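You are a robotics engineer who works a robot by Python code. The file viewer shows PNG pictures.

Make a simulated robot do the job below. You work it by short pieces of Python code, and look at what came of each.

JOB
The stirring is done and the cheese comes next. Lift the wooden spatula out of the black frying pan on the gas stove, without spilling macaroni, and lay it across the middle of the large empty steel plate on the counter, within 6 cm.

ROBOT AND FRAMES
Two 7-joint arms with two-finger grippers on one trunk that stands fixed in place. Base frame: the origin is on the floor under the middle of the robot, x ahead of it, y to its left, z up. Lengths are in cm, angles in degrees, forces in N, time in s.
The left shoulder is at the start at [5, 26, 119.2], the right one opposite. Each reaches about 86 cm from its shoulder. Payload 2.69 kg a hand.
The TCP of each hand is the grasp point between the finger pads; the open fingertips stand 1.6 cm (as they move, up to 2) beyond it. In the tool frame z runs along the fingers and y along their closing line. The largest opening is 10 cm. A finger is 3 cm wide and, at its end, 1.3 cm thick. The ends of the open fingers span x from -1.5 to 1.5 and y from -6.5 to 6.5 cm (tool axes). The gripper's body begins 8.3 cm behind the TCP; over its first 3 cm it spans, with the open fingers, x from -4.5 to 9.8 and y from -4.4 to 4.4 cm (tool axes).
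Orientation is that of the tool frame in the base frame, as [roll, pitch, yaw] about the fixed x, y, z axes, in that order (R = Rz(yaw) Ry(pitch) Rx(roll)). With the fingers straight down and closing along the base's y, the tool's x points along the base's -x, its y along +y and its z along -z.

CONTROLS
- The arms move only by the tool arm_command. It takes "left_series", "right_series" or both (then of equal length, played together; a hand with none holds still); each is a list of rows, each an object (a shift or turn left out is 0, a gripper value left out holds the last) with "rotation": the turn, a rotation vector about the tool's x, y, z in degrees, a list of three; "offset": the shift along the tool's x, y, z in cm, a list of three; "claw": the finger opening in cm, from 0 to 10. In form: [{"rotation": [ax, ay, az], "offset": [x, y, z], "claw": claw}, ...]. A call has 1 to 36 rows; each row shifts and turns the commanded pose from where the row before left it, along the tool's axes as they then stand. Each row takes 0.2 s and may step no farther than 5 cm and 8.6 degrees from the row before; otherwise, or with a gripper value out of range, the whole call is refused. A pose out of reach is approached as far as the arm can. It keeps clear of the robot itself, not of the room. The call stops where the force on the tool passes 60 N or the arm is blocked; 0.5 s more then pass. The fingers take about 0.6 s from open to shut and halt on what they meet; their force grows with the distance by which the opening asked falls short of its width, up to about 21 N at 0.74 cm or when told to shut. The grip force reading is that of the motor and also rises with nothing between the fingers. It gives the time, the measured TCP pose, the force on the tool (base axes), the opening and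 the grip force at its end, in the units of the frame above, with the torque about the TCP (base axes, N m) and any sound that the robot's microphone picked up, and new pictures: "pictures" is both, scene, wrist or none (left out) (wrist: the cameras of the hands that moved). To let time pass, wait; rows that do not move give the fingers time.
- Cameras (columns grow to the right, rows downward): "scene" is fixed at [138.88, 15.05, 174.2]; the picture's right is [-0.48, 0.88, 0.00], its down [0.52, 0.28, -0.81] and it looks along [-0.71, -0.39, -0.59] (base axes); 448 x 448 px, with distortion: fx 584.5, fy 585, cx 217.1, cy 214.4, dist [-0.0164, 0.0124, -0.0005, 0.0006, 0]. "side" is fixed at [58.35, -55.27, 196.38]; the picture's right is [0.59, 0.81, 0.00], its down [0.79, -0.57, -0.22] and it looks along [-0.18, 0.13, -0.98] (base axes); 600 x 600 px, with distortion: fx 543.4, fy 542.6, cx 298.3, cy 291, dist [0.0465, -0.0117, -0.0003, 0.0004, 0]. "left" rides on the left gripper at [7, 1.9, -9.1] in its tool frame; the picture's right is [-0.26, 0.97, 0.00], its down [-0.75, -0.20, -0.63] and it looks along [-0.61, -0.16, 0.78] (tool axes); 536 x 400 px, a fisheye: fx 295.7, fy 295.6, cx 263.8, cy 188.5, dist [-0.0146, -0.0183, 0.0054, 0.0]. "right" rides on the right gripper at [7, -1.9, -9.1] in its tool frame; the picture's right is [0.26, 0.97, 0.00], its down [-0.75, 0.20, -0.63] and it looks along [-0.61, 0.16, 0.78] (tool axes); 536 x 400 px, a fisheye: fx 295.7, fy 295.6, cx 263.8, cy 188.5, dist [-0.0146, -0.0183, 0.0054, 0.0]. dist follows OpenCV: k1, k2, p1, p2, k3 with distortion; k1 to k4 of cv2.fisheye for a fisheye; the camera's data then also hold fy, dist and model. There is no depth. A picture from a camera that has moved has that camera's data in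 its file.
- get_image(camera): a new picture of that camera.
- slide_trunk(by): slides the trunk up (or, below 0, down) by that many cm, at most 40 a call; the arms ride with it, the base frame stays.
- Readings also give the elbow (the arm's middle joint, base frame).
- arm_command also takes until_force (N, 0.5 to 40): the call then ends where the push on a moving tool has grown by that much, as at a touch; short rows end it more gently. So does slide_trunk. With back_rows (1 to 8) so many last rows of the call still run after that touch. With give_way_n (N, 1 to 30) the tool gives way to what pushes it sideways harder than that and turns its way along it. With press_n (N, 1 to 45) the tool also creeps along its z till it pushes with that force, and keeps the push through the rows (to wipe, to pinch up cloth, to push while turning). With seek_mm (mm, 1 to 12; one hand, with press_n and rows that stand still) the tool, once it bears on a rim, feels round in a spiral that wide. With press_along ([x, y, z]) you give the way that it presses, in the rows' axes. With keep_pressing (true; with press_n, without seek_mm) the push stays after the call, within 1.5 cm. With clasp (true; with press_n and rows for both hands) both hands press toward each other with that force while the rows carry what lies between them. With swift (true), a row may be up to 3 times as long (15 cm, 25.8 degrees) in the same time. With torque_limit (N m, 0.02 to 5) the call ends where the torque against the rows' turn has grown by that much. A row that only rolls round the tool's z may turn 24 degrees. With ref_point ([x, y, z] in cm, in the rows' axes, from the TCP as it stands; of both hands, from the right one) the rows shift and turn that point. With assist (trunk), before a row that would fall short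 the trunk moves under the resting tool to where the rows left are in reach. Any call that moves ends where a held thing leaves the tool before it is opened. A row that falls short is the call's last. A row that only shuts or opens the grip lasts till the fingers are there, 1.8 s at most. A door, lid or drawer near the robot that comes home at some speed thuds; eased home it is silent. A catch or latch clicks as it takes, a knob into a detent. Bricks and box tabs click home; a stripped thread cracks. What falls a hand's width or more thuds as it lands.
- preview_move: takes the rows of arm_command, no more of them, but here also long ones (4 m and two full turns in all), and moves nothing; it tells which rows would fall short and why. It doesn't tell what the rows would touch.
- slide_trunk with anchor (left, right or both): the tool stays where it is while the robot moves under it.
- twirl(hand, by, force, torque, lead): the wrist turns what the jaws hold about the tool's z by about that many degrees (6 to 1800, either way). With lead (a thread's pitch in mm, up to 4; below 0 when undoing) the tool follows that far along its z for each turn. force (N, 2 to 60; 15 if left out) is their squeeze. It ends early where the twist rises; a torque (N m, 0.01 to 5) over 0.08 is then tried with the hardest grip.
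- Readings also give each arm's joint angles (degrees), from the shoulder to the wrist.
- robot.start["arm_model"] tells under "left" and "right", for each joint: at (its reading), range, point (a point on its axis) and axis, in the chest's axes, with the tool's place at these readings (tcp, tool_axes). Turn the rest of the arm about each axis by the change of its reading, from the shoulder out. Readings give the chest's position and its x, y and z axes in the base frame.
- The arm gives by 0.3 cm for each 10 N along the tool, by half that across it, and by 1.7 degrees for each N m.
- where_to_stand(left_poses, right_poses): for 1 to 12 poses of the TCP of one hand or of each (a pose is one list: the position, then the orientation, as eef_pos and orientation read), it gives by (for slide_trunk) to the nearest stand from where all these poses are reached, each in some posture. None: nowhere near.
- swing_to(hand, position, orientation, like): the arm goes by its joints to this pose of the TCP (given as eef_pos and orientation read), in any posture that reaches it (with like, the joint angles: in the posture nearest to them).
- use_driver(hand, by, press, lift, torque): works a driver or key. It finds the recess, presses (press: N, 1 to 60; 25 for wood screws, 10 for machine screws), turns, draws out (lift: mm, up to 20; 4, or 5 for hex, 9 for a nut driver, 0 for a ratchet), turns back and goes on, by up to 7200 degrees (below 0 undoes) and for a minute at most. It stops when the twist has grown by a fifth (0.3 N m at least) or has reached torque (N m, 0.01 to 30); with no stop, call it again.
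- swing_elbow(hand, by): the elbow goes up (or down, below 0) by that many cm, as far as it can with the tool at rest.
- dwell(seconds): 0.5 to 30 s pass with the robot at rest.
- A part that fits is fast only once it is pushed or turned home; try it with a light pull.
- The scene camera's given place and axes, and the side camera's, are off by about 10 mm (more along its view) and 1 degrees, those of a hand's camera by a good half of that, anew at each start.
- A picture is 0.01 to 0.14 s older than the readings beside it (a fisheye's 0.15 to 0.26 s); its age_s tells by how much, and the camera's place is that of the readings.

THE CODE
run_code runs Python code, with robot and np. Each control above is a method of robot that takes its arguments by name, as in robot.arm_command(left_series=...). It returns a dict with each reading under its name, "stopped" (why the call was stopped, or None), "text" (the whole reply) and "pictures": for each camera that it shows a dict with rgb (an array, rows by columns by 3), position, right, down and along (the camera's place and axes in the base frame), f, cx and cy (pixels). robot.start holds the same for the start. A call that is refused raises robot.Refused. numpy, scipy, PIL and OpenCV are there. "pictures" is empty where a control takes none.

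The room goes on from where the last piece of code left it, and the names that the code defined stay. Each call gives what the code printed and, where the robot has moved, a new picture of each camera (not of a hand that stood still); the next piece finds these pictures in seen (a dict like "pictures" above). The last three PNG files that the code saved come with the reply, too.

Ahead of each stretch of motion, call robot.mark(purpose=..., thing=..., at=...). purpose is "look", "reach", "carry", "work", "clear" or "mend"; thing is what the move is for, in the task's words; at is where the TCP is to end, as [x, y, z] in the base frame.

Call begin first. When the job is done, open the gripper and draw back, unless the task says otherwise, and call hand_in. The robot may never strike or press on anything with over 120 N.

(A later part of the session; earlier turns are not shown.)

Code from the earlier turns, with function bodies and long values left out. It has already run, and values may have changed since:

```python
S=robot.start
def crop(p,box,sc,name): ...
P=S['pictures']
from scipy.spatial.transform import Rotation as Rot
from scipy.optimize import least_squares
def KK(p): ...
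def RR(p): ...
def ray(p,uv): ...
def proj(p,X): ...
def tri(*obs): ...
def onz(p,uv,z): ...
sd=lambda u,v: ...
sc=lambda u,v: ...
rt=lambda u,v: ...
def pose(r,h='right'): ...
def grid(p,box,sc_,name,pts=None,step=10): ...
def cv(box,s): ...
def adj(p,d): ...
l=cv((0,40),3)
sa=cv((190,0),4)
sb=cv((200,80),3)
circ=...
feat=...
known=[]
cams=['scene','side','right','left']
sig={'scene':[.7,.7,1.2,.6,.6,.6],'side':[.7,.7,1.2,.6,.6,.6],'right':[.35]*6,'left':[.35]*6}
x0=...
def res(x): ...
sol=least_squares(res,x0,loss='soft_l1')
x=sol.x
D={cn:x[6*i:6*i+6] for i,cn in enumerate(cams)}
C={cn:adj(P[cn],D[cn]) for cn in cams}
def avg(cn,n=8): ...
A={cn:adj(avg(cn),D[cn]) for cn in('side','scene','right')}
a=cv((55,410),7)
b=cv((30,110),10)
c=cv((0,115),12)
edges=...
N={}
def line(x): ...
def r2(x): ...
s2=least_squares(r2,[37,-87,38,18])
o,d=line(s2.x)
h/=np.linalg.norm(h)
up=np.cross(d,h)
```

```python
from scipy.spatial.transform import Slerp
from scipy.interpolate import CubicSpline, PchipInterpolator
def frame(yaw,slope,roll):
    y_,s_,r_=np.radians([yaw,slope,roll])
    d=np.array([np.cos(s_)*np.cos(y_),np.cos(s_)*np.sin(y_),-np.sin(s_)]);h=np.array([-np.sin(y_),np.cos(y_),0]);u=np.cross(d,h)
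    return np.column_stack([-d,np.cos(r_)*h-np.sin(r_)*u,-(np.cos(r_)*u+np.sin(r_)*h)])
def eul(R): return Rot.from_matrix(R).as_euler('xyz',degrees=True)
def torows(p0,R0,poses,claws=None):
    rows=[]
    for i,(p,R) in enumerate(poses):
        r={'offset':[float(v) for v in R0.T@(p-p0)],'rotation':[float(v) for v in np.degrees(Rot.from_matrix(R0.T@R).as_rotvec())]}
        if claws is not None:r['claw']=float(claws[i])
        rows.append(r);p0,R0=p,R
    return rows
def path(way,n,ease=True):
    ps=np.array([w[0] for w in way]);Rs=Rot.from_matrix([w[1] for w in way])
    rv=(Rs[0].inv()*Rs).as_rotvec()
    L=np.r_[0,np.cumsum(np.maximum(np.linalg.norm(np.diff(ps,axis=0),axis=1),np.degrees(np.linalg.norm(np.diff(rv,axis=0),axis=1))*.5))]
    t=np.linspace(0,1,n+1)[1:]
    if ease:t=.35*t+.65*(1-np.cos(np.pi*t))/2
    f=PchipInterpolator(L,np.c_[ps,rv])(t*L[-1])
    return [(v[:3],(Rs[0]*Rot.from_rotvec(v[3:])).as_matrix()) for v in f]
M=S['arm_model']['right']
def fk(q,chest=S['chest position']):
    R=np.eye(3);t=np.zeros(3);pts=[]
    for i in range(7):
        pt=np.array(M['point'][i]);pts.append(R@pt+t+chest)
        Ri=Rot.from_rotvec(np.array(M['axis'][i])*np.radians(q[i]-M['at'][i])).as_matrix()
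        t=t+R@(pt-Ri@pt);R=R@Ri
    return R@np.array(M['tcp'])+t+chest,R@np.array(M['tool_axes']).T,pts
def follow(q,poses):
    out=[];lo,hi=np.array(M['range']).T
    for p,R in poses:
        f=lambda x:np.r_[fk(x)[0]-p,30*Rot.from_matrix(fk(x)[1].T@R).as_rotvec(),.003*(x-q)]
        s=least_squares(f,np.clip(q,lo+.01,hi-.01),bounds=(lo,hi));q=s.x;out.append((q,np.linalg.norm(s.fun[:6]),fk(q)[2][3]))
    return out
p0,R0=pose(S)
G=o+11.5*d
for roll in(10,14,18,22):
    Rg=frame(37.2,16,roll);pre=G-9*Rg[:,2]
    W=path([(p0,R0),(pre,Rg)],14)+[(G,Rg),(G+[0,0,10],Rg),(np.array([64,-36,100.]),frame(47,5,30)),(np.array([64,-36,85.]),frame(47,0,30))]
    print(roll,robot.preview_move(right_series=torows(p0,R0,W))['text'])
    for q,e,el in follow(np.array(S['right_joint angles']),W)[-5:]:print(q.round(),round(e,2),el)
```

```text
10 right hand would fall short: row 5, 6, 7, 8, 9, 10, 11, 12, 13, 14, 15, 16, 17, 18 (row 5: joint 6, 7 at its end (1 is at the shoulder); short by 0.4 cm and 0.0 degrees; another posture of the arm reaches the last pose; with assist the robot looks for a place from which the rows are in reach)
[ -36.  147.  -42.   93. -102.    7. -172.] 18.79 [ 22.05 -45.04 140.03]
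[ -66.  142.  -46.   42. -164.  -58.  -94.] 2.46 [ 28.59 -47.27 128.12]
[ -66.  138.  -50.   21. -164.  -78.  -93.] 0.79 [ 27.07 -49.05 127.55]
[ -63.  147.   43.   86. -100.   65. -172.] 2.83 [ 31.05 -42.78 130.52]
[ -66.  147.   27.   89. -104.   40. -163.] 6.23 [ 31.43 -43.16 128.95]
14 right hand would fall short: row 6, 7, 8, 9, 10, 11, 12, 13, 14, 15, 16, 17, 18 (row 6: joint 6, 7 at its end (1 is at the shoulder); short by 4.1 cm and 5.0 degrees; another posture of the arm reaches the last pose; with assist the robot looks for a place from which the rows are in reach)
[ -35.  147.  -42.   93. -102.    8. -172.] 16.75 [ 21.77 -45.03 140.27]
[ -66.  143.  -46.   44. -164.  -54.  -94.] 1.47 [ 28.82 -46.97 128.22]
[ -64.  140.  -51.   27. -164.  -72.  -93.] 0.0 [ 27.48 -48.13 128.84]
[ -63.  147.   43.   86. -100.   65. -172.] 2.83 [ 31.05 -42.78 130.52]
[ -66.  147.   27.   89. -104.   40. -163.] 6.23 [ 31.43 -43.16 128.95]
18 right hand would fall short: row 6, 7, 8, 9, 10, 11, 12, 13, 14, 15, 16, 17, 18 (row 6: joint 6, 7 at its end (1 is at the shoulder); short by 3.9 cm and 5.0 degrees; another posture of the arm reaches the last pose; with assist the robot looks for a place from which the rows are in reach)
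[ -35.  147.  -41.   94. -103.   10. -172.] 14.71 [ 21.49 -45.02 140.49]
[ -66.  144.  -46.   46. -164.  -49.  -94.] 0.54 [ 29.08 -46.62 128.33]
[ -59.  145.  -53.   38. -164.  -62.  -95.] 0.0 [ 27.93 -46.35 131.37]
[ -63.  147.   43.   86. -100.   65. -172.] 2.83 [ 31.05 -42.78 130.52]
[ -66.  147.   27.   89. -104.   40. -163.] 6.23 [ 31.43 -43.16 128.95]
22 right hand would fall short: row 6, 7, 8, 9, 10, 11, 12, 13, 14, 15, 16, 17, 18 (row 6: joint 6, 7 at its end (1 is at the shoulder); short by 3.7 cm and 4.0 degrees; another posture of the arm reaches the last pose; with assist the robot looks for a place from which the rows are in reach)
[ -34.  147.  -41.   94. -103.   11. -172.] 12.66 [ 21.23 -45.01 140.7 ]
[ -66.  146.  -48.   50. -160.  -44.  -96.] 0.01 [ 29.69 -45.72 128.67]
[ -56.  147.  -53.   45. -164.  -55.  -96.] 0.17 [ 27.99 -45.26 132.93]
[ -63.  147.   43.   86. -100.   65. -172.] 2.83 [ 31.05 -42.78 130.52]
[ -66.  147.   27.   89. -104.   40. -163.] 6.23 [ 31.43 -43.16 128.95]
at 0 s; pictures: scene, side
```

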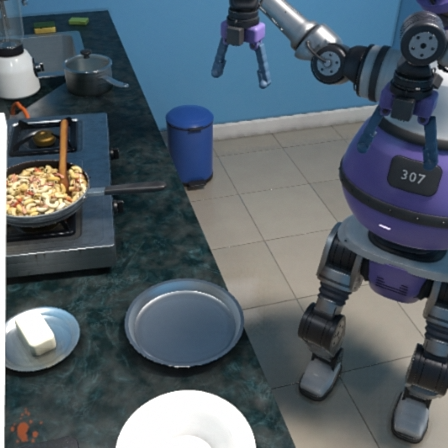

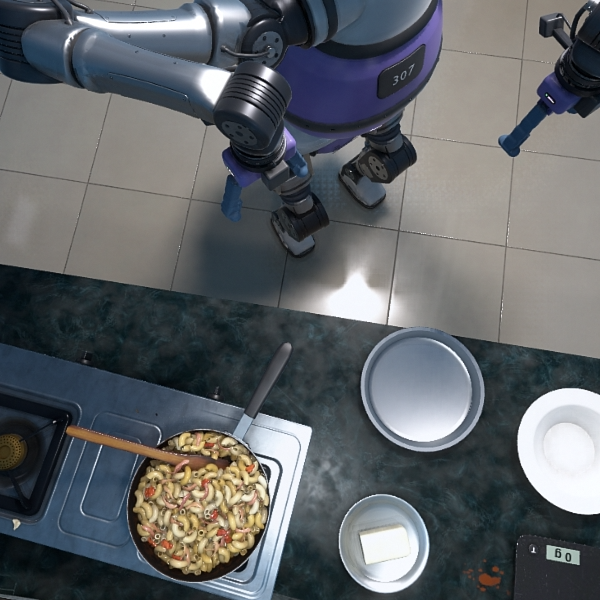

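```python
FL=np.diag([-1,-1,1.])
def about(p,R,c,axis,ang):
    Q=Rot.from_rotvec(np.array(axis)*np.radians(ang)).as_matrix();return c+Q@(p-c),Q@R
B=o+30*d
for roll,sl in((10,0),(13,0),(16,0),(13,10)):
    Rg=frame(37.2,sl,roll)@FL;pre=G-8*Rg[:,2]
    W=path([(p0,R0),(pre,Rg)],22)+[(G,Rg)]
    p1,R1=about(G,Rg,B,h,28)
    W+=[(p1,R1),(p1+[0,0,9],R1),(np.array([64,-36,100.]),frame(47,sl-11,30)@FL),(np.array([64,-36,85.]),frame(47,sl-16,30)@FL)]
    print(roll,sl,robot.preview_move(right_series=torows(p0,R0,W))['text'])
    for q,e,el in follow(np.array(S['right_joint angles']),W)[-6:]:print(q.round(),round(e,2),el)
```

```text
10 0 right hand would fall short: row 24, 25 (row 24: the arm is stretched; short by 3.3 cm and 10.0 degrees; another posture of the arm reaches the last pose; with assist the robot looks for a place from which the rows are in reach)
[-53. 120.  12.  29. -45.  77. -82.] 0.0 [ 19.72 -54.19 127.95]
[-66. 123.   1.  26. -22.  68. -87.] 0.44 [ 22.13 -53.67 124.58]
[-66. 136.  -0.  24. -46.  80. -75.] 1.4 [ 27.63 -48.69 127.03]
[-66. 139.  -0.  10. -45.  91. -84.] 1.99 [ 28.41 -47.76 127.37]
[-55. 147.  30.  88. -91.  43.   9.] 0.01 [ 29.16 -43.08 133.77]
[ -66.  147.   22.   90. -118.   26.   38.] 3.91 [ 31.38 -43.3  128.85]
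13 0 right hand would fall short: row 25 (row 25: joint 4 at its end (1 is at the shoulder); short by 5.6 cm and 0.0 degrees; another posture of the arm reaches the last pose; with assist the robot looks for a place from which the rows are in reach)
[-42. 118.   9.  40. -52.  72. -76.] 0.0 [ 16.91 -55.03 129.36]
[-63. 118.  17.  31. -43.  66. -81.] 0.0 [ 20.04 -54.85 124.65]
[-66. 136.   0.  25. -47.  77. -74.] 0.55 [ 27.62 -48.7  127.02]
[-66. 139.   0.  10. -46.  89. -84.] 1.11 [ 28.42 -47.74 127.38]
[-55. 147.  30.  88. -91.  43.   9.] 0.01 [ 29.16 -43.08 133.77]
[ -66.  147.   22.   90. -118.   26.   38.] 3.91 [ 31.38 -43.3  128.85]
16 0 right hand would fall short: row 25, 27 (row 25: joint 1 at its end (1 is at the shoulder); short by 0.6 cm and 0.0 degrees; another posture of the arm reaches the last pose; with assist the robot looks for a place from which the rows are in reach)
[-34. 115.   6.  48. -59.  68. -71.] 0.0 [ 14.56 -55.71 129.85]
[-56. 116.  14.  39. -49.  61. -77.] 0.0 [ 18.24 -55.5  125.7 ]
[-64. 134.   7.  29. -57.  75. -71.] 0.0 [ 26.67 -49.37 127.7 ]
[-66. 138.   7.  10. -52.  87. -83.] 0.23 [ 28.38 -47.79 127.38]
[-55. 147.  30.  88. -91.  43.   9.] 0.01 [ 29.16 -43.08 133.77]
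[ -66.  147.   22.   90. -118.   26.   38.] 3.91 [ 31.38 -43.3  128.85]
13 10 right hand would fall short: row 24, 25 (row 24: joint 5 at its end (1 is at the shoulder); short by 0.7 cm and 2.0 degrees; another posture of the arm reaches the last pose; with assist the robot looks for a place from which the rows are in reach)
[-47. 122.   9.  40. -57.  73. -72.] 0.0 [ 19.55 -53.61 129.86]
[-65. 121.  16.  31. -50.  67. -77.] 0.0 [ 21.83 -53.81 124.83]
[-66. 138.   0.  29. -57.  78. -70.] 1.28 [ 28.34 -47.85 127.34]
[-66. 141.   0.  14. -55.  88. -81.] 1.34 [ 29.08 -46.9  127.67]
[-61. 147.  40.  83. -93.  58.   2.] 0.01 [ 30.64 -42.84 131.33]
[ -66.  147.   25.   90. -107.   35.   23.] 5.23 [ 31.42 -43.21 128.92]
at 0 s; pictures: scene, side
```

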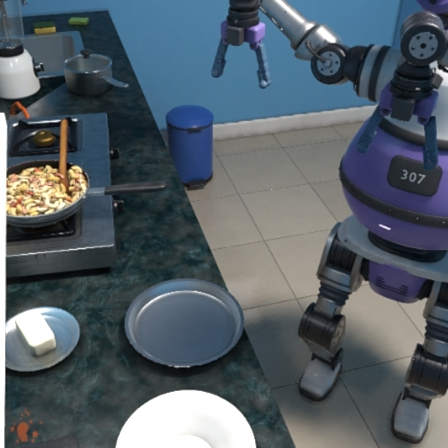

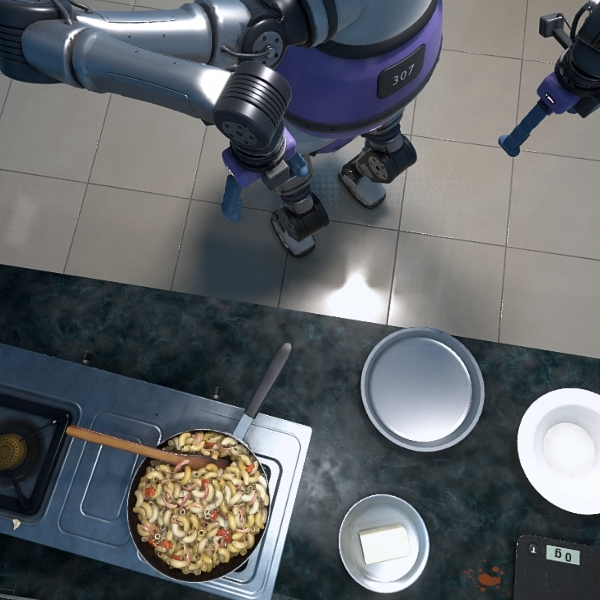

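```python
q0=np.array(S['right_joint angles'])
roll,sl=14,4
Rg=frame(37.2,sl,roll)@FL;pre=G-8*Rg[:,2]+[0,0,1]
p1,R1=about(G,Rg,B,h,25)
p2,R2=about(p1+[0,0,8],R1,B+[0,0,8],[.797,.605,0],0)
W=[(pre,Rg),(G,Rg),(p1,R1),(p2,R2),(np.array([56,-56,110.]),frame(42,sl+5,24)@FL),(np.array([64,-36,100.]),frame(47,sl-11,30)@FL),(np.array([64,-36,85.]),frame(47,sl-16,30)@FL)]
for seed in([90,65,-90,45,-80,70,-80],[110,65,-120,45,-60,70,-80],[130,65,-140,45,-60,70,-80],[70,65,-50,45,-100,70,-80]):
    o_=follow(np.array(seed,float),W);print(seed)
    for q,e,el in o_:print('  ',q.round(),round(e,2),el)
    qa=o_[0][0]
    print(np.array([fk(q0+(qa-q0)*t)[0] for t in np.linspace(0,1,9)]).round().tolist())
print(robot.where_to_stand(right_poses=[list(map(float,np.r_[p,eul(R)])) for p,R in W])['text'])
```

```text
[90, 65, -90, 45, -80, 70, -80]
   [ 107.   73.  -94.   42. -104.   90.  -70.] 0.0 [ 16.09 -56.92 122.29]
   [ 93.  70. -94.  34. -96.  78. -73.] 0.0 [ 17.96 -56.34 119.65]
   [ 100.   54. -106.   23. -112.   89.  -73.] 0.0 [ 25.88 -51.34 122.43]
   [ 107.   45. -108.    7. -114.   92.  -84.] 0.42 [ 28.72 -47.97 125.76]
   [ 108.   62. -101.   77. -108.   93.  -31.] 0.0 [ 21.47 -54.15 124.17]
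   [  94.   47.  -98.   86. -117.   75.   -1.] 0.0 [ 28.81 -48.82 120.48]
   [  79.   45. -102.   81. -128.   57.    9.] 0.0 [ 28.96 -48.09 113.9 ]
[[29.0, -40.0, 122.0], [32.0, -47.0, 122.0], [34.0, -53.0, 121.0], [36.0, -60.0, 118.0], [39.0, -65.0, 114.0], [41.0, -69.0, 110.0], [42.0, -72.0, 107.0], [44.0, -76.0, 107.0], [44.0, -80.0, 109.0]]
[110, 65, -120, 45, -60, 70, -80]
   [ 126.   70. -131.   42.  -87.   83.  -69.] 0.0 [ 15.81 -56.53 125.47]
   [ 108.   68. -128.   34.  -76.   72.  -74.] 0.0 [ 18.39 -55.99 122.29]
   [ 108.   51. -138.   23.  -87.   84.  -72.] 0.0 [ 26.28 -50.68 124.31]
   [ 109.   44. -137.    7.  -86.   90.  -83.] 0.42 [ 28.72 -47.97 125.77]
   [ 127.   58. -130.   77.  -95.   83.  -29.] 0.0 [ 20.97 -52.97 129.45]
   [ 110.   43. -124.   86. -105.   63.    3.] 0.0 [ 29.16 -47.09 126.94]
   [  93.   41. -126.   81. -120.   47.   17.] 0.0 [ 31.06 -46.25 119.42]
[[29.0, -40.0, 122.0], [31.0, -46.0, 121.0], [34.0, -53.0, 118.0], [37.0, -58.0, 114.0], [39.0, -62.0, 109.0], [42.0, -65.0, 105.0], [44.0, -68.0, 103.0], [45.0, -73.0, 104.0], [44.0, -80.0, 109.0]]
[130, 65, -140, 45, -60, 70, -80]
   [ 133.   68. -147.   42.  -77.   79.  -70.] 0.0 [ 16.02 -56.04 127.21]
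   [ 114.   66. -143.   34.  -66.   69.  -75.] 0.0 [ 18.88 -55.62 123.47]
   [ 109.   50. -147.   23.  -78.   82.  -72.] 0.0 [ 26.54 -50.35 124.82]
   [ 109.   44. -146.    7.  -77.   90.  -83.] 0.42 [ 28.72 -47.97 125.78]
   [ 132.   54. -140.   77.  -90.   78.  -29.] 0.0 [ 20.97 -52.02 131.67]
   [ 116.   39. -133.   86. -100.   58.    5.] 0.0 [ 29.35 -45.8  129.35]
   [  98.   38. -134.   81. -117.   43.   21.] 0.0 [ 31.87 -45.05 121.36]
[[29.0, -40.0, 122.0], [31.0, -46.0, 121.0], [34.0, -52.0, 117.0], [37.0, -56.0, 112.0], [40.0, -59.0, 106.0], [43.0, -62.0, 102.0], [45.0, -66.0, 100.0], [46.0, -72.0, 102.0], [44.0, -80.0, 109.0]]
[70, 65, -50, 45, -100, 70, -80]
   [  86.   71.  -57.   42. -122.   96.  -73.] 0.0 [ 17.18 -56.67 119.29]
   [  75.   69.  -56.   34. -117.   84.  -75.] 0.0 [ 18.36 -56.08 116.76]
   [  92.   53.  -72.   23. -139.   94.  -76.] 0.0 [ 26.12 -51.33 120.31]
   [ 104.   45.  -76.    7. -144.   93.  -85.] 0.42 [ 28.72 -47.98 125.74]
   [  87.   61.  -69.   77. -122.  103.  -36.] 0.0 [ 22.62 -53.9  118.89]
   [  74.   46.  -69.   86. -130.   87.   -9.] 0.0 [ 28.64 -48.25 113.19]
   [  60.   45.  -72.   81. -139.   67.   -2.] 0.0 [ 26.7  -47.83 107.22]
[[29.0, -40.0, 122.0], [32.0, -46.0, 123.0], [35.0, -54.0, 123.0], [37.0, -61.0, 122.0], [39.0, -67.0, 119.0], [40.0, -71.0, 115.0], [42.0, -75.0, 112.0], [43.0, -78.0, 109.0], [44.0, -80.0, 109.0]]
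by: None
at 0 s; pictures: scene, side
```

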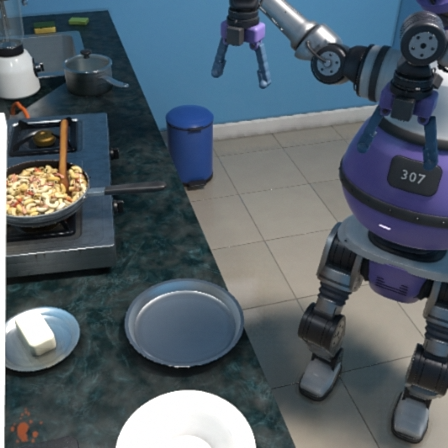

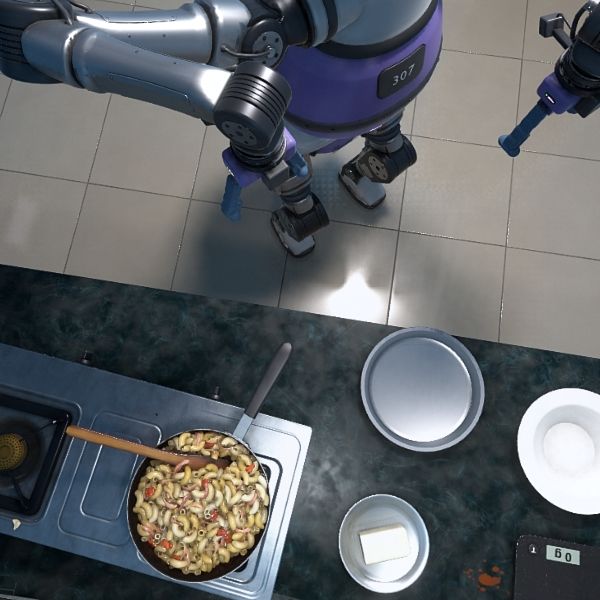

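```python
qa=follow(np.array([78,68,-58,45,-110,85,-75.]),[(pre,Rg)])[0][0];print(qa,pre,eul(Rg))
print(np.array([fk(q0+(qa-q0)*t)[0] for t in np.linspace(0,1,9)]).round().tolist())
robot.mark(purpose='reach',thing='wooden spatula',at=[float(v) for v in G])
r=robot.swing_to(hand='right',position=[float(v) for v in pre],orientation=[float(v) for v in eul(Rg)],like=[float(v) for v in qa])
print(r['text'])
```

```text
[  87.13   71.64  -59.62   42.17 -120.21   95.43  -72.47] [ 43.69 -79.85 108.58] [166.    4.   37.2]
[[29.0, -40.0, 122.0], [32.0, -46.0, 123.0], [35.0, -54.0, 123.0], [37.0, -61.0, 121.0], [39.0, -67.0, 118.0], [40.0, -71.0, 115.0], [42.0, -75.0, 111.0], [43.0, -78.0, 109.0], [44.0, -80.0, 109.0]]
time: 2.7
left_eef_pos: [44.46, -0.47, 121.89]
left_orientation: [180.0, 0.0, 180.0]
left_ft_force: [-0.5, 0.1, 0.5]
left_moment: [0.02, 0.01, 0.03]
left_width: 10.01
left_finger_force: 0.1
left_joint angles: [116.7, 8.5, -85.3, 78.8, -65.1, 102.9, -105.8]
left_elbow: [34.27, 29.03, 134.47]
right_eef_pos: [43.66, -79.79, 108.61]
right_orientation: [166.0, 3.7, 37.2]
right_ft_force: [0.1, 0.7, -1.0]
right_moment: [-0.05, -0.01, -0.01]
right_width: 9.99
right_finger_force: 0.0
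right_joint angles: [84.6, 71.9, -56.2, 43.0, -121.0, 95.7, -72.4]
right_elbow: [17.06, -56.64, 119.19]
trunk travel left (down, up): [-25.0, 7.3]
chest position: [-0.02, 0.0, 119.5]
chest axes: [[1.0, 0.0, 0.0003], [0.0, 1.0, -0.0001], [-0.0003, 0.0001, 1.0]]
at 3 s; pictures: scene, right, side
```

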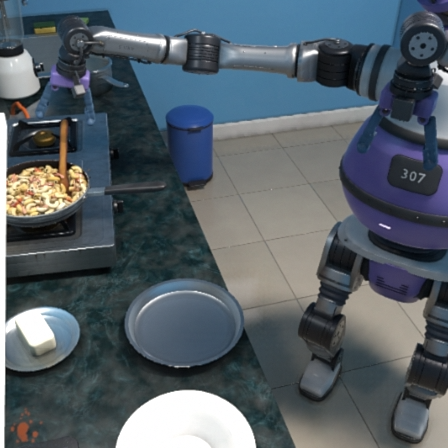

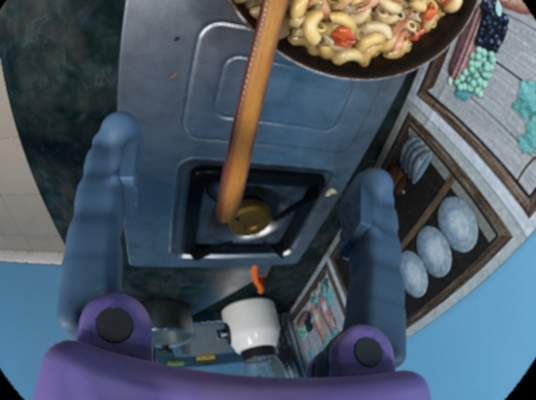

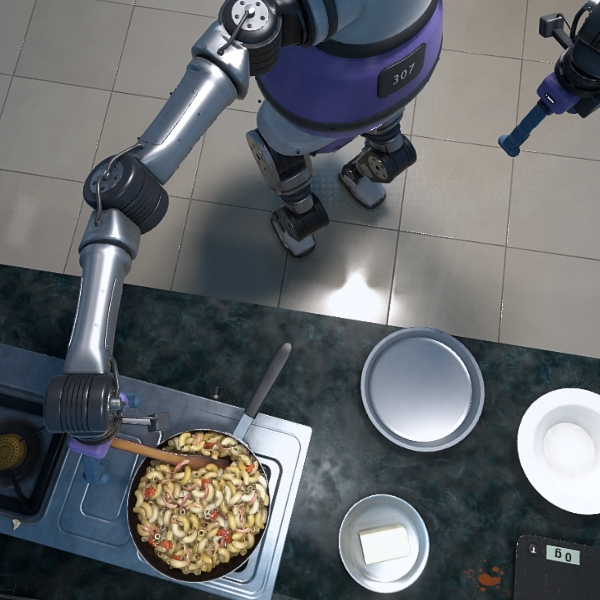

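```python
H1=avg('right',6);Sc1=avg('scene',6);Sd1=avg('side',6)
pts=[o+s*d for s in (2,5,8,11.5,14,16,18)]
grid(H1,(140,0,400,260),4,'a.png',pts)
t,R=pose(r)
tp=[t+R@np.array([0,s*6.2,0.6]) for s in(-1,1)]
grid(adj(Sc1,D['scene']),(10,60,130,200),7,'b.png',tp+pts)
grid(adj(Sd1,D['side']),(40,380,240,520),5,'c.png',tp+pts)
```

```text
at 3 s; pictures: a.png, b.png, c.png
```

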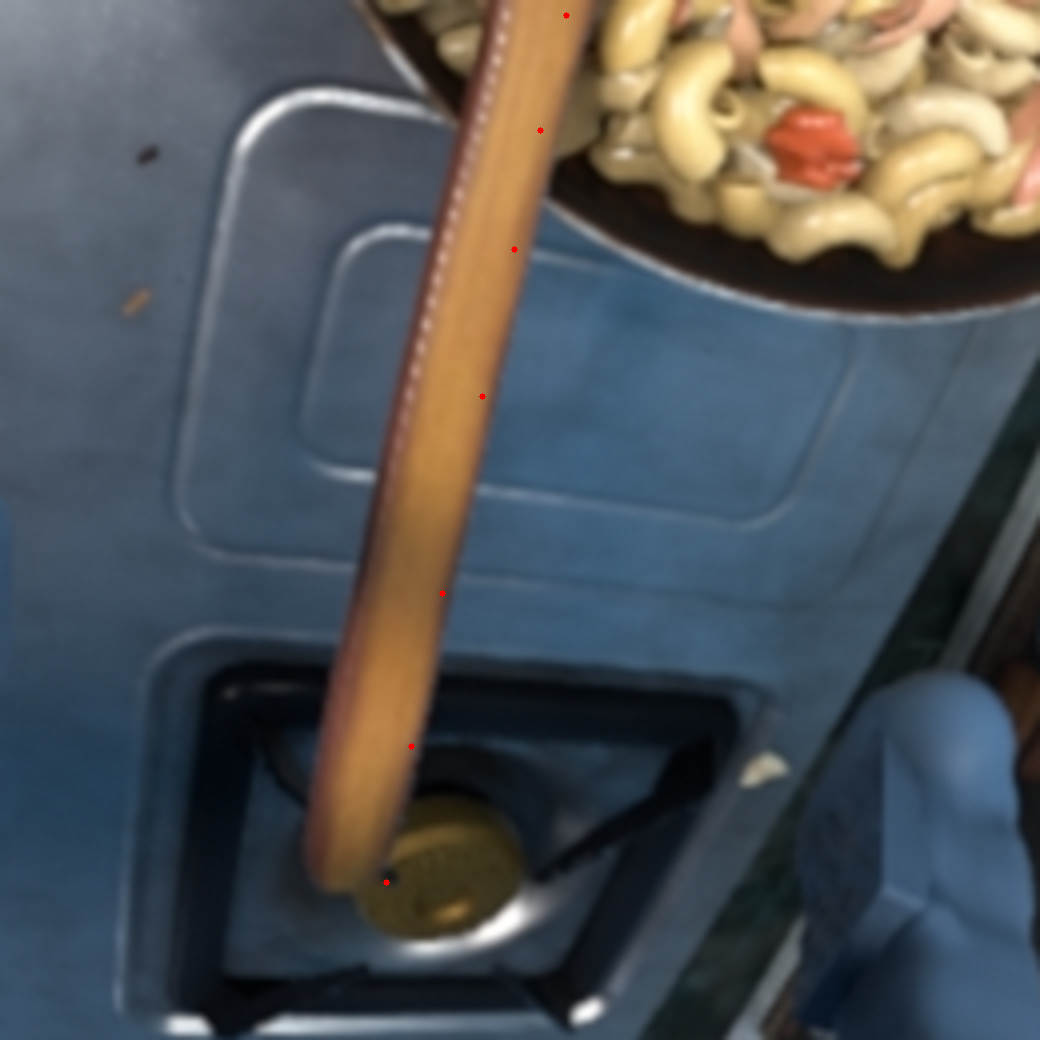

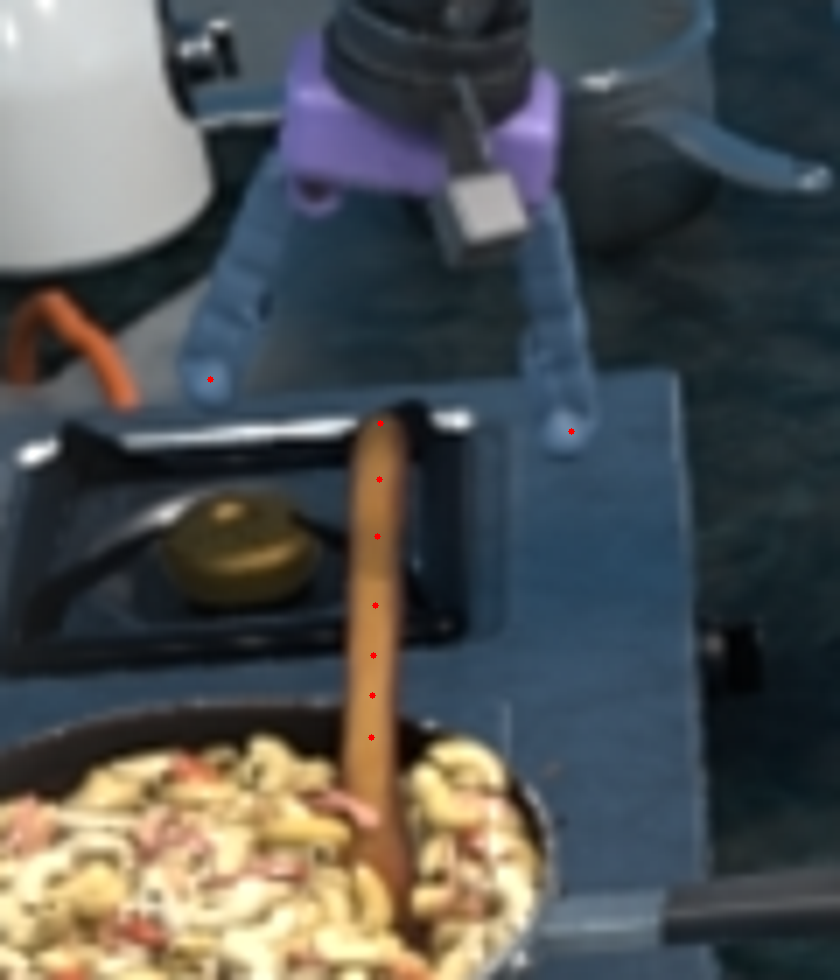

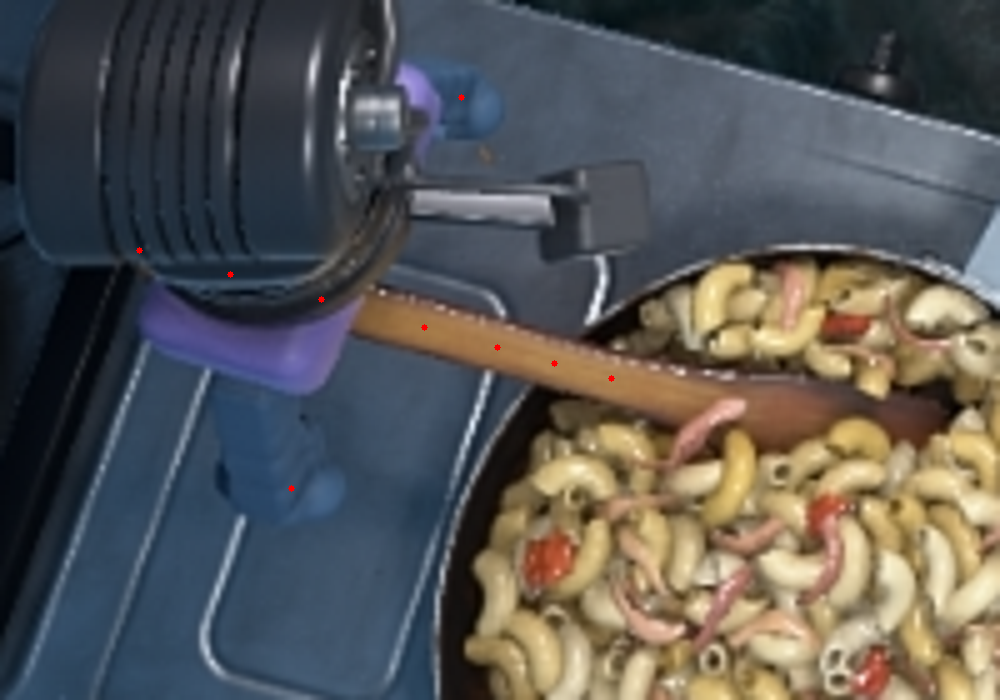

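```python
hh=cv((140,0),4)
PP=dict(P);PP['h1']=H1
circ['pan']['h1']=[hh(*x) for x in[(357,5),(440,114),(560,212),(700,292),(880,319),(1030,313)]]
feat['tip'].append(('h1',hh(337,885)));feat['speck'].append(('h1',hh(148,155)))
feat['sp2']=[('side',sd(390,126)),('h1',hh(136,302))]
feat['tom2']=[('side',sd(440,447)),('h1',hh(814,148)),('right',cv((0,115),12)(103,508))]
feat['garlic']=[('side',(15.5,523)),('h1',hh(765,770))]
edges['h1']=([hh(470,80),hh(332,680)],[hh(578,80),hh(438,680)])
b7=cv((10,60),7);c5=cv((40,380),5)
known+= [('scene',t+R@np.array([0,6.2,0.6]),b7(209,376)),('scene',t+R@np.array([0,-6.2,0.6]),b7(566,426)),('side',t+R@np.array([0,6.2,.6]),c5(281,484))]
print(t+R@np.array([0,6.2,0.6]))
sym=[((115,324),(368.5,352),[1.5,3.7,-6.5]),((119,133),(375,187),[1,5.9,.8])]
x0=np.concatenate([np.zeros(24),[67.9,-32,84,13],[60,-75,99,13]]+[tri(*[(PP[cn],uv) for cn,uv in o_])[0] for o_ in feat.values()]+[s2.x]+[s[2] for s in sym])
nf=len(feat)
def res(x):
    C={cn:adj(P[cn],x[6*i:6*i+6]) for i,cn in enumerate(cams)};C['h1']=adj(H1,x[12:18])
    r_=[x[6*i:6*i+6]/sig[cn] for i,cn in enumerate(cams)]
    for j,(k,o_) in enumerate(circ.items()):
        cx,cy,z,rad=x[24+4*j:28+4*j]
        for cn,pts in o_.items():
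            r_.append([(np.hypot(*(onz(C[cn],uv,z)[:2]-[cx,cy]))-rad)/.2 for uv in pts])
    for j,(k,o_) in enumerate(feat.items()):
        for cn,uv in o_: r_.append((proj(C[cn],x[32+3*j:35+3*j])[0]-uv)/(2 if k in('bowl','stain','hend','knob','tom2') or cn=='h1' else 1))
    for cn,X,uv in known: r_.append((proj(C[cn],X)[0]-uv)/1.5)
    oo,dd=line(x[32+3*nf:36+3*nf])
    for cn,es in edges.items():
        n=[np.cross(ray(C[cn],e[0]),ray(C[cn],e[1])) for e in es];m=sum(v/np.linalg.norm(v) for v in n)/2
        r_.append([m@(oo+s*dd-C[cn]['position'])/.12 for s in((5,15) if cn!='right' else (13,18))])
    for j,(u1,u2,g) in enumerate(sym):
        X=x[36+3*nf+3*j:39+3*nf+3*j]
        r_.append(proj(C['h1'],t+R@(X*[1,-1,1]))[0]-u1);r_.append(proj(C['h1'],t+R@X)[0]-u2);r_.append((X-g)/2)
    return np.concatenate(r_)
sol=least_squares(res,x0,loss='soft_l1');x=sol.x
print(x[:24].reshape(4,6));print(x[24:32].reshape(2,4))
for j,k in enumerate(feat):print(k,x[32+3*j:35+3*j])
print(x[32+3*nf:]);print(res(x))
D2={cn:x[6*i:6*i+6] for i,cn in enumerate(cams)}
C={cn:adj(P[cn],D2[cn]) for cn in cams};C['h1']=adj(H1,D2['right'])
o2,d2=line(x[32+3*nf:36+3*nf]);h2=np.cross([0,0,1],d2);h2/=np.linalg.norm(h2);u2=np.cross(d2,h2)
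for cn,es in edges.items():
    n=[np.cross(ray(C[cn],e[0]),ray(C[cn],e[1])) for e in es];n=[v/np.linalg.norm(v) for v in n]
    v=C[cn]['position']-(o2+13*d2);print(cn,abs((n[0]-n[1])@v),np.degrees(np.arctan2(v@h2,v@u2)))
G2=o2+((G-o2)@d2)*d2;print(G,G2)
```

```text
[ 47.43 -84.66 109.53]
[[-0.23 -0.78 -0.41  0.67 -0.02  0.43]
 [ 0.02  0.01  0.55 -0.4   0.06 -0.14]
 [ 0.5  -0.19 -1.11  0.17 -0.04  0.05]
 [-0.09 -0.15  0.26 -0.23 -0.01  0.08]]
[[ 67.83 -31.64  84.52  12.44]
 [ 59.43 -77.    97.72  12.1 ]]
tip [ 36.9  -87.12 102.48]
pink [ 52.62 -74.98  97.23]
hend [ 46.81 -49.1  100.18]
hj [ 52.72 -62.02  97.87]
corner [ 60.97 -54.29  90.53]
tom [ 59.9  -66.86  98.08]
speck [ 41.91 -76.34  90.87]
knob [ 43.97 -64.49  87.94]
bowl [ 94.55 -15.24  85.24]
stain [102.64 -43.68  82.51]
sp2 [ 39.14 -78.96  90.5 ]
tom2 [ 52.87 -82.93  97.18]
garlic [  42.91 -106.18   91.33]
[ 35.05 -88.54  36.8   15.72   1.     3.38  -7.34   0.19   6.82   2.04]
[-0.33 -1.11 -0.34  1.12 -0.03  0.71  0.04  0.02  0.46 -0.67  0.1  -0.23  1.44 -0.55 -3.16  0.49 -0.11  0.14 -0.26 -0.43  0.74 -0.65 -0.04  0.23
 -0.69  0.35  0.03 -0.26 -1.43 -0.74  0.17  0.25  0.04  0.21  0.08  0.12 -1.07 -0.05 -1.1  -0.43  0.29  0.85  0.06  1.89  0.14  0.17 -1.34 -1.42
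  0.13  0.01  0.67  0.97 -0.18  0.89  0.1   0.44 -0.25 -0.   -1.32 -0.66 -0.2  -0.52  0.3  -0.72  0.23 -0.05 -0.19 -0.03  1.45  1.88  1.71 -1.75
 -1.16 -0.8   0.77  0.98  3.29  0.03 -0.8   0.43  0.32  1.93  0.14  0.18  0.04  0.38  0.41 -0.74  0.02  0.4  -0.16 -0.18 -0.05 -0.19 -0.16 -0.09
  0.39  0.58 -0.06  0.4   0.43  0.18 -0.65  0.14 -1.42  0.16  0.54 -0.05  0.25  0.37 -0.02  0.51  0.68 -0.03 -0.11 -0.43  0.49  0.24 -0.55 -0.5
  0.01 -0.25  0.4  -0.21 -0.04 -0.09 -0.16  0.33  0.35 -0.48  0.1   0.59  0.37 -0.41  0.37  0.07  0.56  0.21 -0.29  0.37  0.19 -0.38 -0.03  0.01
 -0.3  -0.32 -0.11 -0.38 -0.68  2.17 -0.84 -0.19 -0.9  -0.21 -0.08 -0.02 -0.11 -0.13 -0.3  -0.68  0.39  0.47  0.48 -0.43  0.19  0.06  0.44  0.97
  1.28 -0.35  0.15 -0.4   0.09 -0.14  0.11 -1.17  0.27  0.05 -0.18  0.01  0.21 -0.25 -0.16 -0.42  0.23 -0.73 -0.05  0.98 -0.4   0.46  0.62]
side 1.8168032173434399 7.3040259325266295
scene 1.8855974538963054 10.702908798014732
right 1.043721819987536 55.23987683106371
h1 1.8155119419358523 16.683685450336853
[ 44.43 -81.72  99.84] [ 44.31 -81.61  99.75]
at 3 s; pictures: none, as the robot has not moved
```

```python
Rg=frame(36.8,4,14)@FL
Gg=G2+0.1*h2-0.2*d2
t,R=pose(r)
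W=path([(t,R),(Gg,Rg)],6)
rows=torows(t,R,W,[8,6.5,5,4.5,4.5,4.5])
print(robot.preview_move(right_series=rows)['text'])
robot.mark(purpose='reach',thing='wooden spatula',at=[float(v) for v in Gg])
r=robot.arm_command(right_series=rows)
print(r['text'])
H2=avg('right',4);t,R=pose(r)
grid(adj(H2,D2['right']),(100,0,436,300),3,'a.png',[o2+s*d2 for s in (2.5,5,8,12,14,16)])
grid(avg('scene',4),(10,80,130,220),7,'b.png')
```

```text
every row is in reach
time: 4.4
left_eef_pos: [44.48, -0.46, 121.91]
left_orientation: [180.0, 0.0, 180.0]
left_ft_force: [0.7, -0.3, 0.0]
left_moment: [0.02, 0.0, 0.02]
left_width: 10.01
left_finger_force: 0.0
left_joint angles: [116.8, 8.6, -85.3, 78.8, -65.1, 103.0, -105.8]
left_elbow: [34.27, 29.03, 134.47]
right_eef_pos: [44.09, -81.67, 99.81]
right_orientation: [166.0, 4.3, 36.8]
right_ft_force: [-0.3, 0.4, 0.3]
right_moment: [-0.02, -0.02, 0.02]
right_width: 4.54
right_finger_force: 0.0
right_joint angles: [74.2, 69.6, -57.0, 35.4, -116.0, 83.8, -73.8]
right_elbow: [17.93, -55.97, 116.68]
right joints allow a turn about the tool's z of: [250.0, -100.0]
trunk travel left (down, up): [-25.0, 7.3]
chest position: [-0.0, 0.0, 119.49]
chest axes: [[1.0, 0.0, 0.0001], [0.0, 1.0, -0.0001], [-0.0001, 0.0001, 1.0]]
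at 4 s; pictures: scene, right, side, a.png, b.png
```

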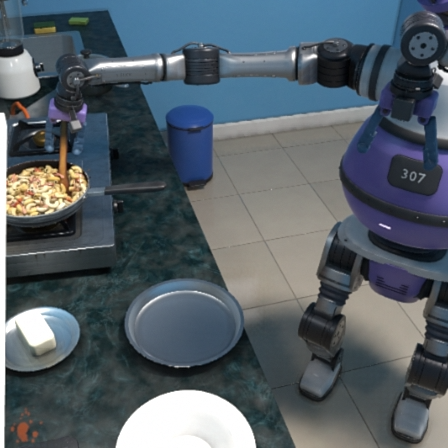

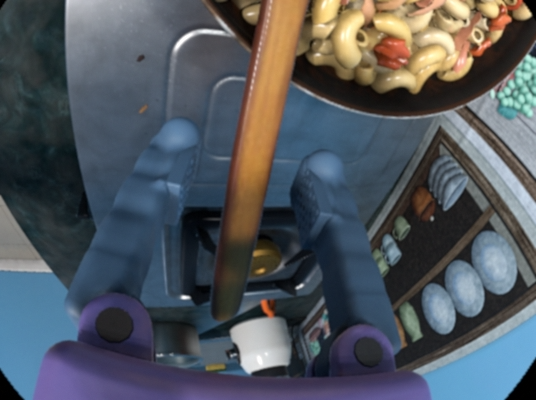

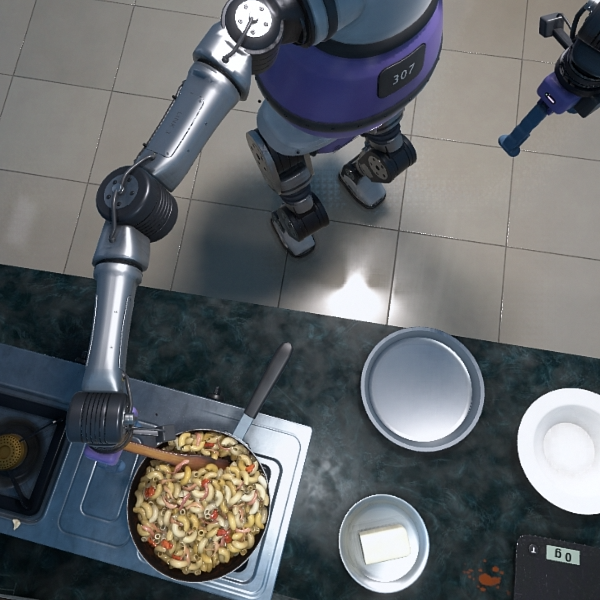

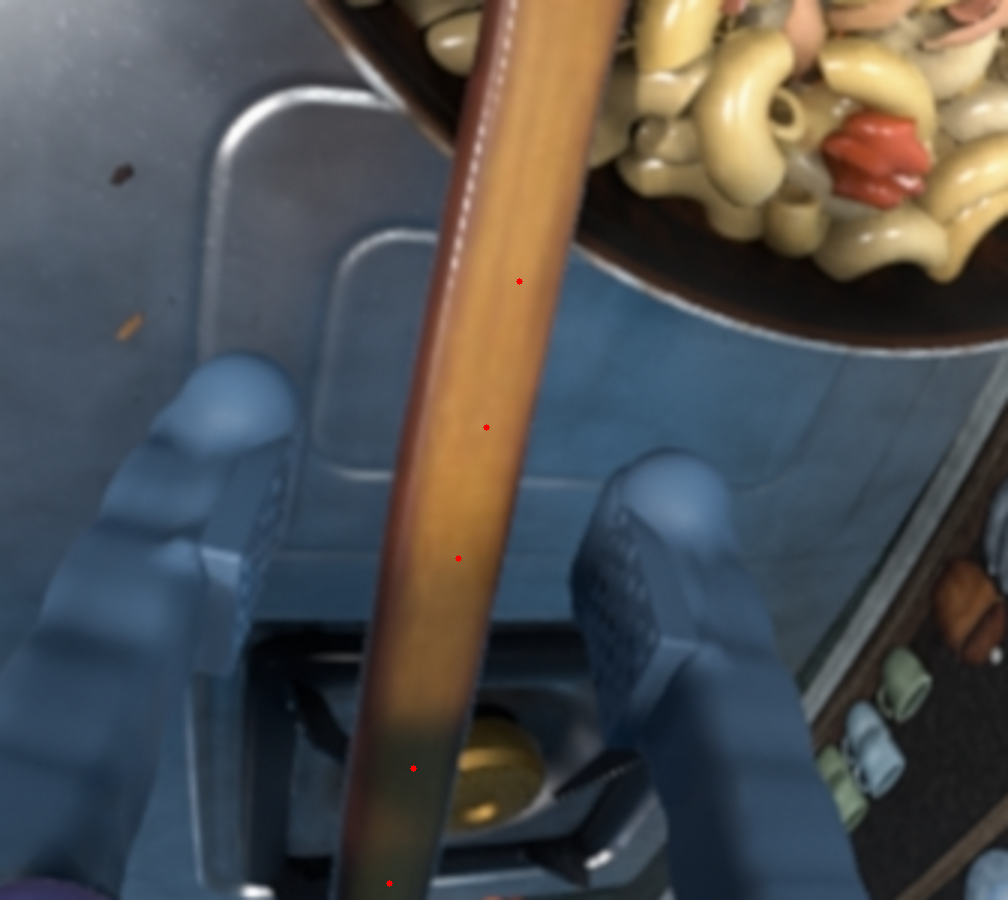

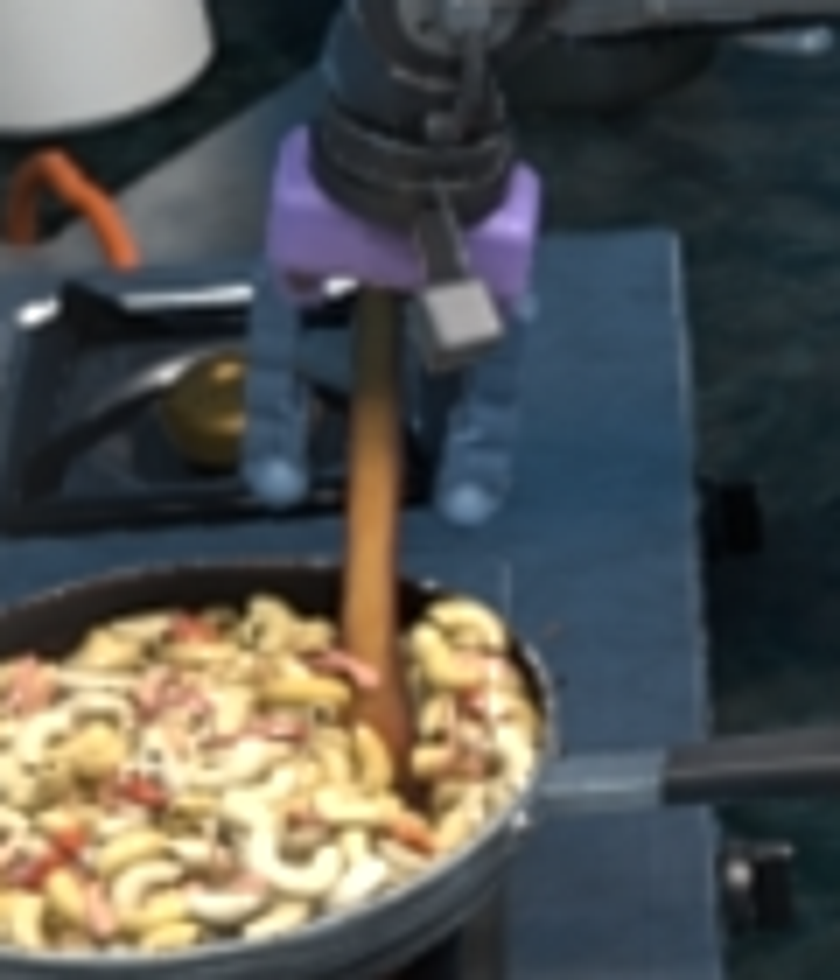

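```python
h3=cv((100,0),3);Cq=adj(H2,D2['right'])
es=([h3(452,160),h3(360,680)],[h3(590,160),h3(478,680)])
n=[np.cross(ray(Cq,e[0]),ray(Cq,e[1])) for e in es];n=[v/np.linalg.norm(v) for v in n]
v=Cq['position']-(o2+13*d2);print(abs((n[0]-n[1])@v),np.degrees(np.arctan2(v@h2,v@u2)))
robot.mark(purpose='reach',thing='wooden spatula',at=[float(v) for v in Gg])
r=robot.arm_command(right_series=[{'claw':3.2},{'claw':2.2},{'claw':0}])
print(r['text'])
H3=avg('right',4)
grid(H3,(100,0,436,340),3,'a.png')
grid(avg('side',4),(90,400,290,590),5,'b.png')
```

```text
1.731174221936609 20.0584267653072
time: 5.8
left_eef_pos: [44.48, -0.48, 121.91]
left_orientation: [180.0, 0.0, 180.0]
left_ft_force: [0.0, -0.8, 1.2]
left_mean force: [-0.17, 0.19, -0.03]
left_moment: [-0.02, -0.01, 0.02]
left_width: 10.01
left_finger_force: 0.1
left_joint angles: [116.8, 8.5, -85.3, 78.8, -65.1, 103.0, -105.8]
left_elbow: [34.27, 29.03, 134.47]
right_eef_pos: [44.07, -81.7, 99.77]
right_orientation: [166.0, 4.3, 36.8]
right_ft_force: [0.0, 0.9, 0.0]
right_mean force: [-0.29, 0.03, -0.06]
right_moment: [0.0, 0.03, -0.01]
right_width: 0.0
right_finger_force: 15.9
right_joint angles: [74.2, 69.6, -57.0, 35.4, -116.0, 83.8, -73.9]
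right_elbow: [17.93, -55.97, 116.68]
right joints allow a turn about the tool's z of: [250.0, -100.0]
trunk travel left (down, up): [-25.0, 7.3]
chest position: [0.01, -0.01, 119.49]
chest axes: [[1.0, 0.0, 0.0], [0.0, 1.0, 0.0], [0.0, 0.0, 1.0]]
at 7 s; pictures: scene, right, side, a.png, b.png
```

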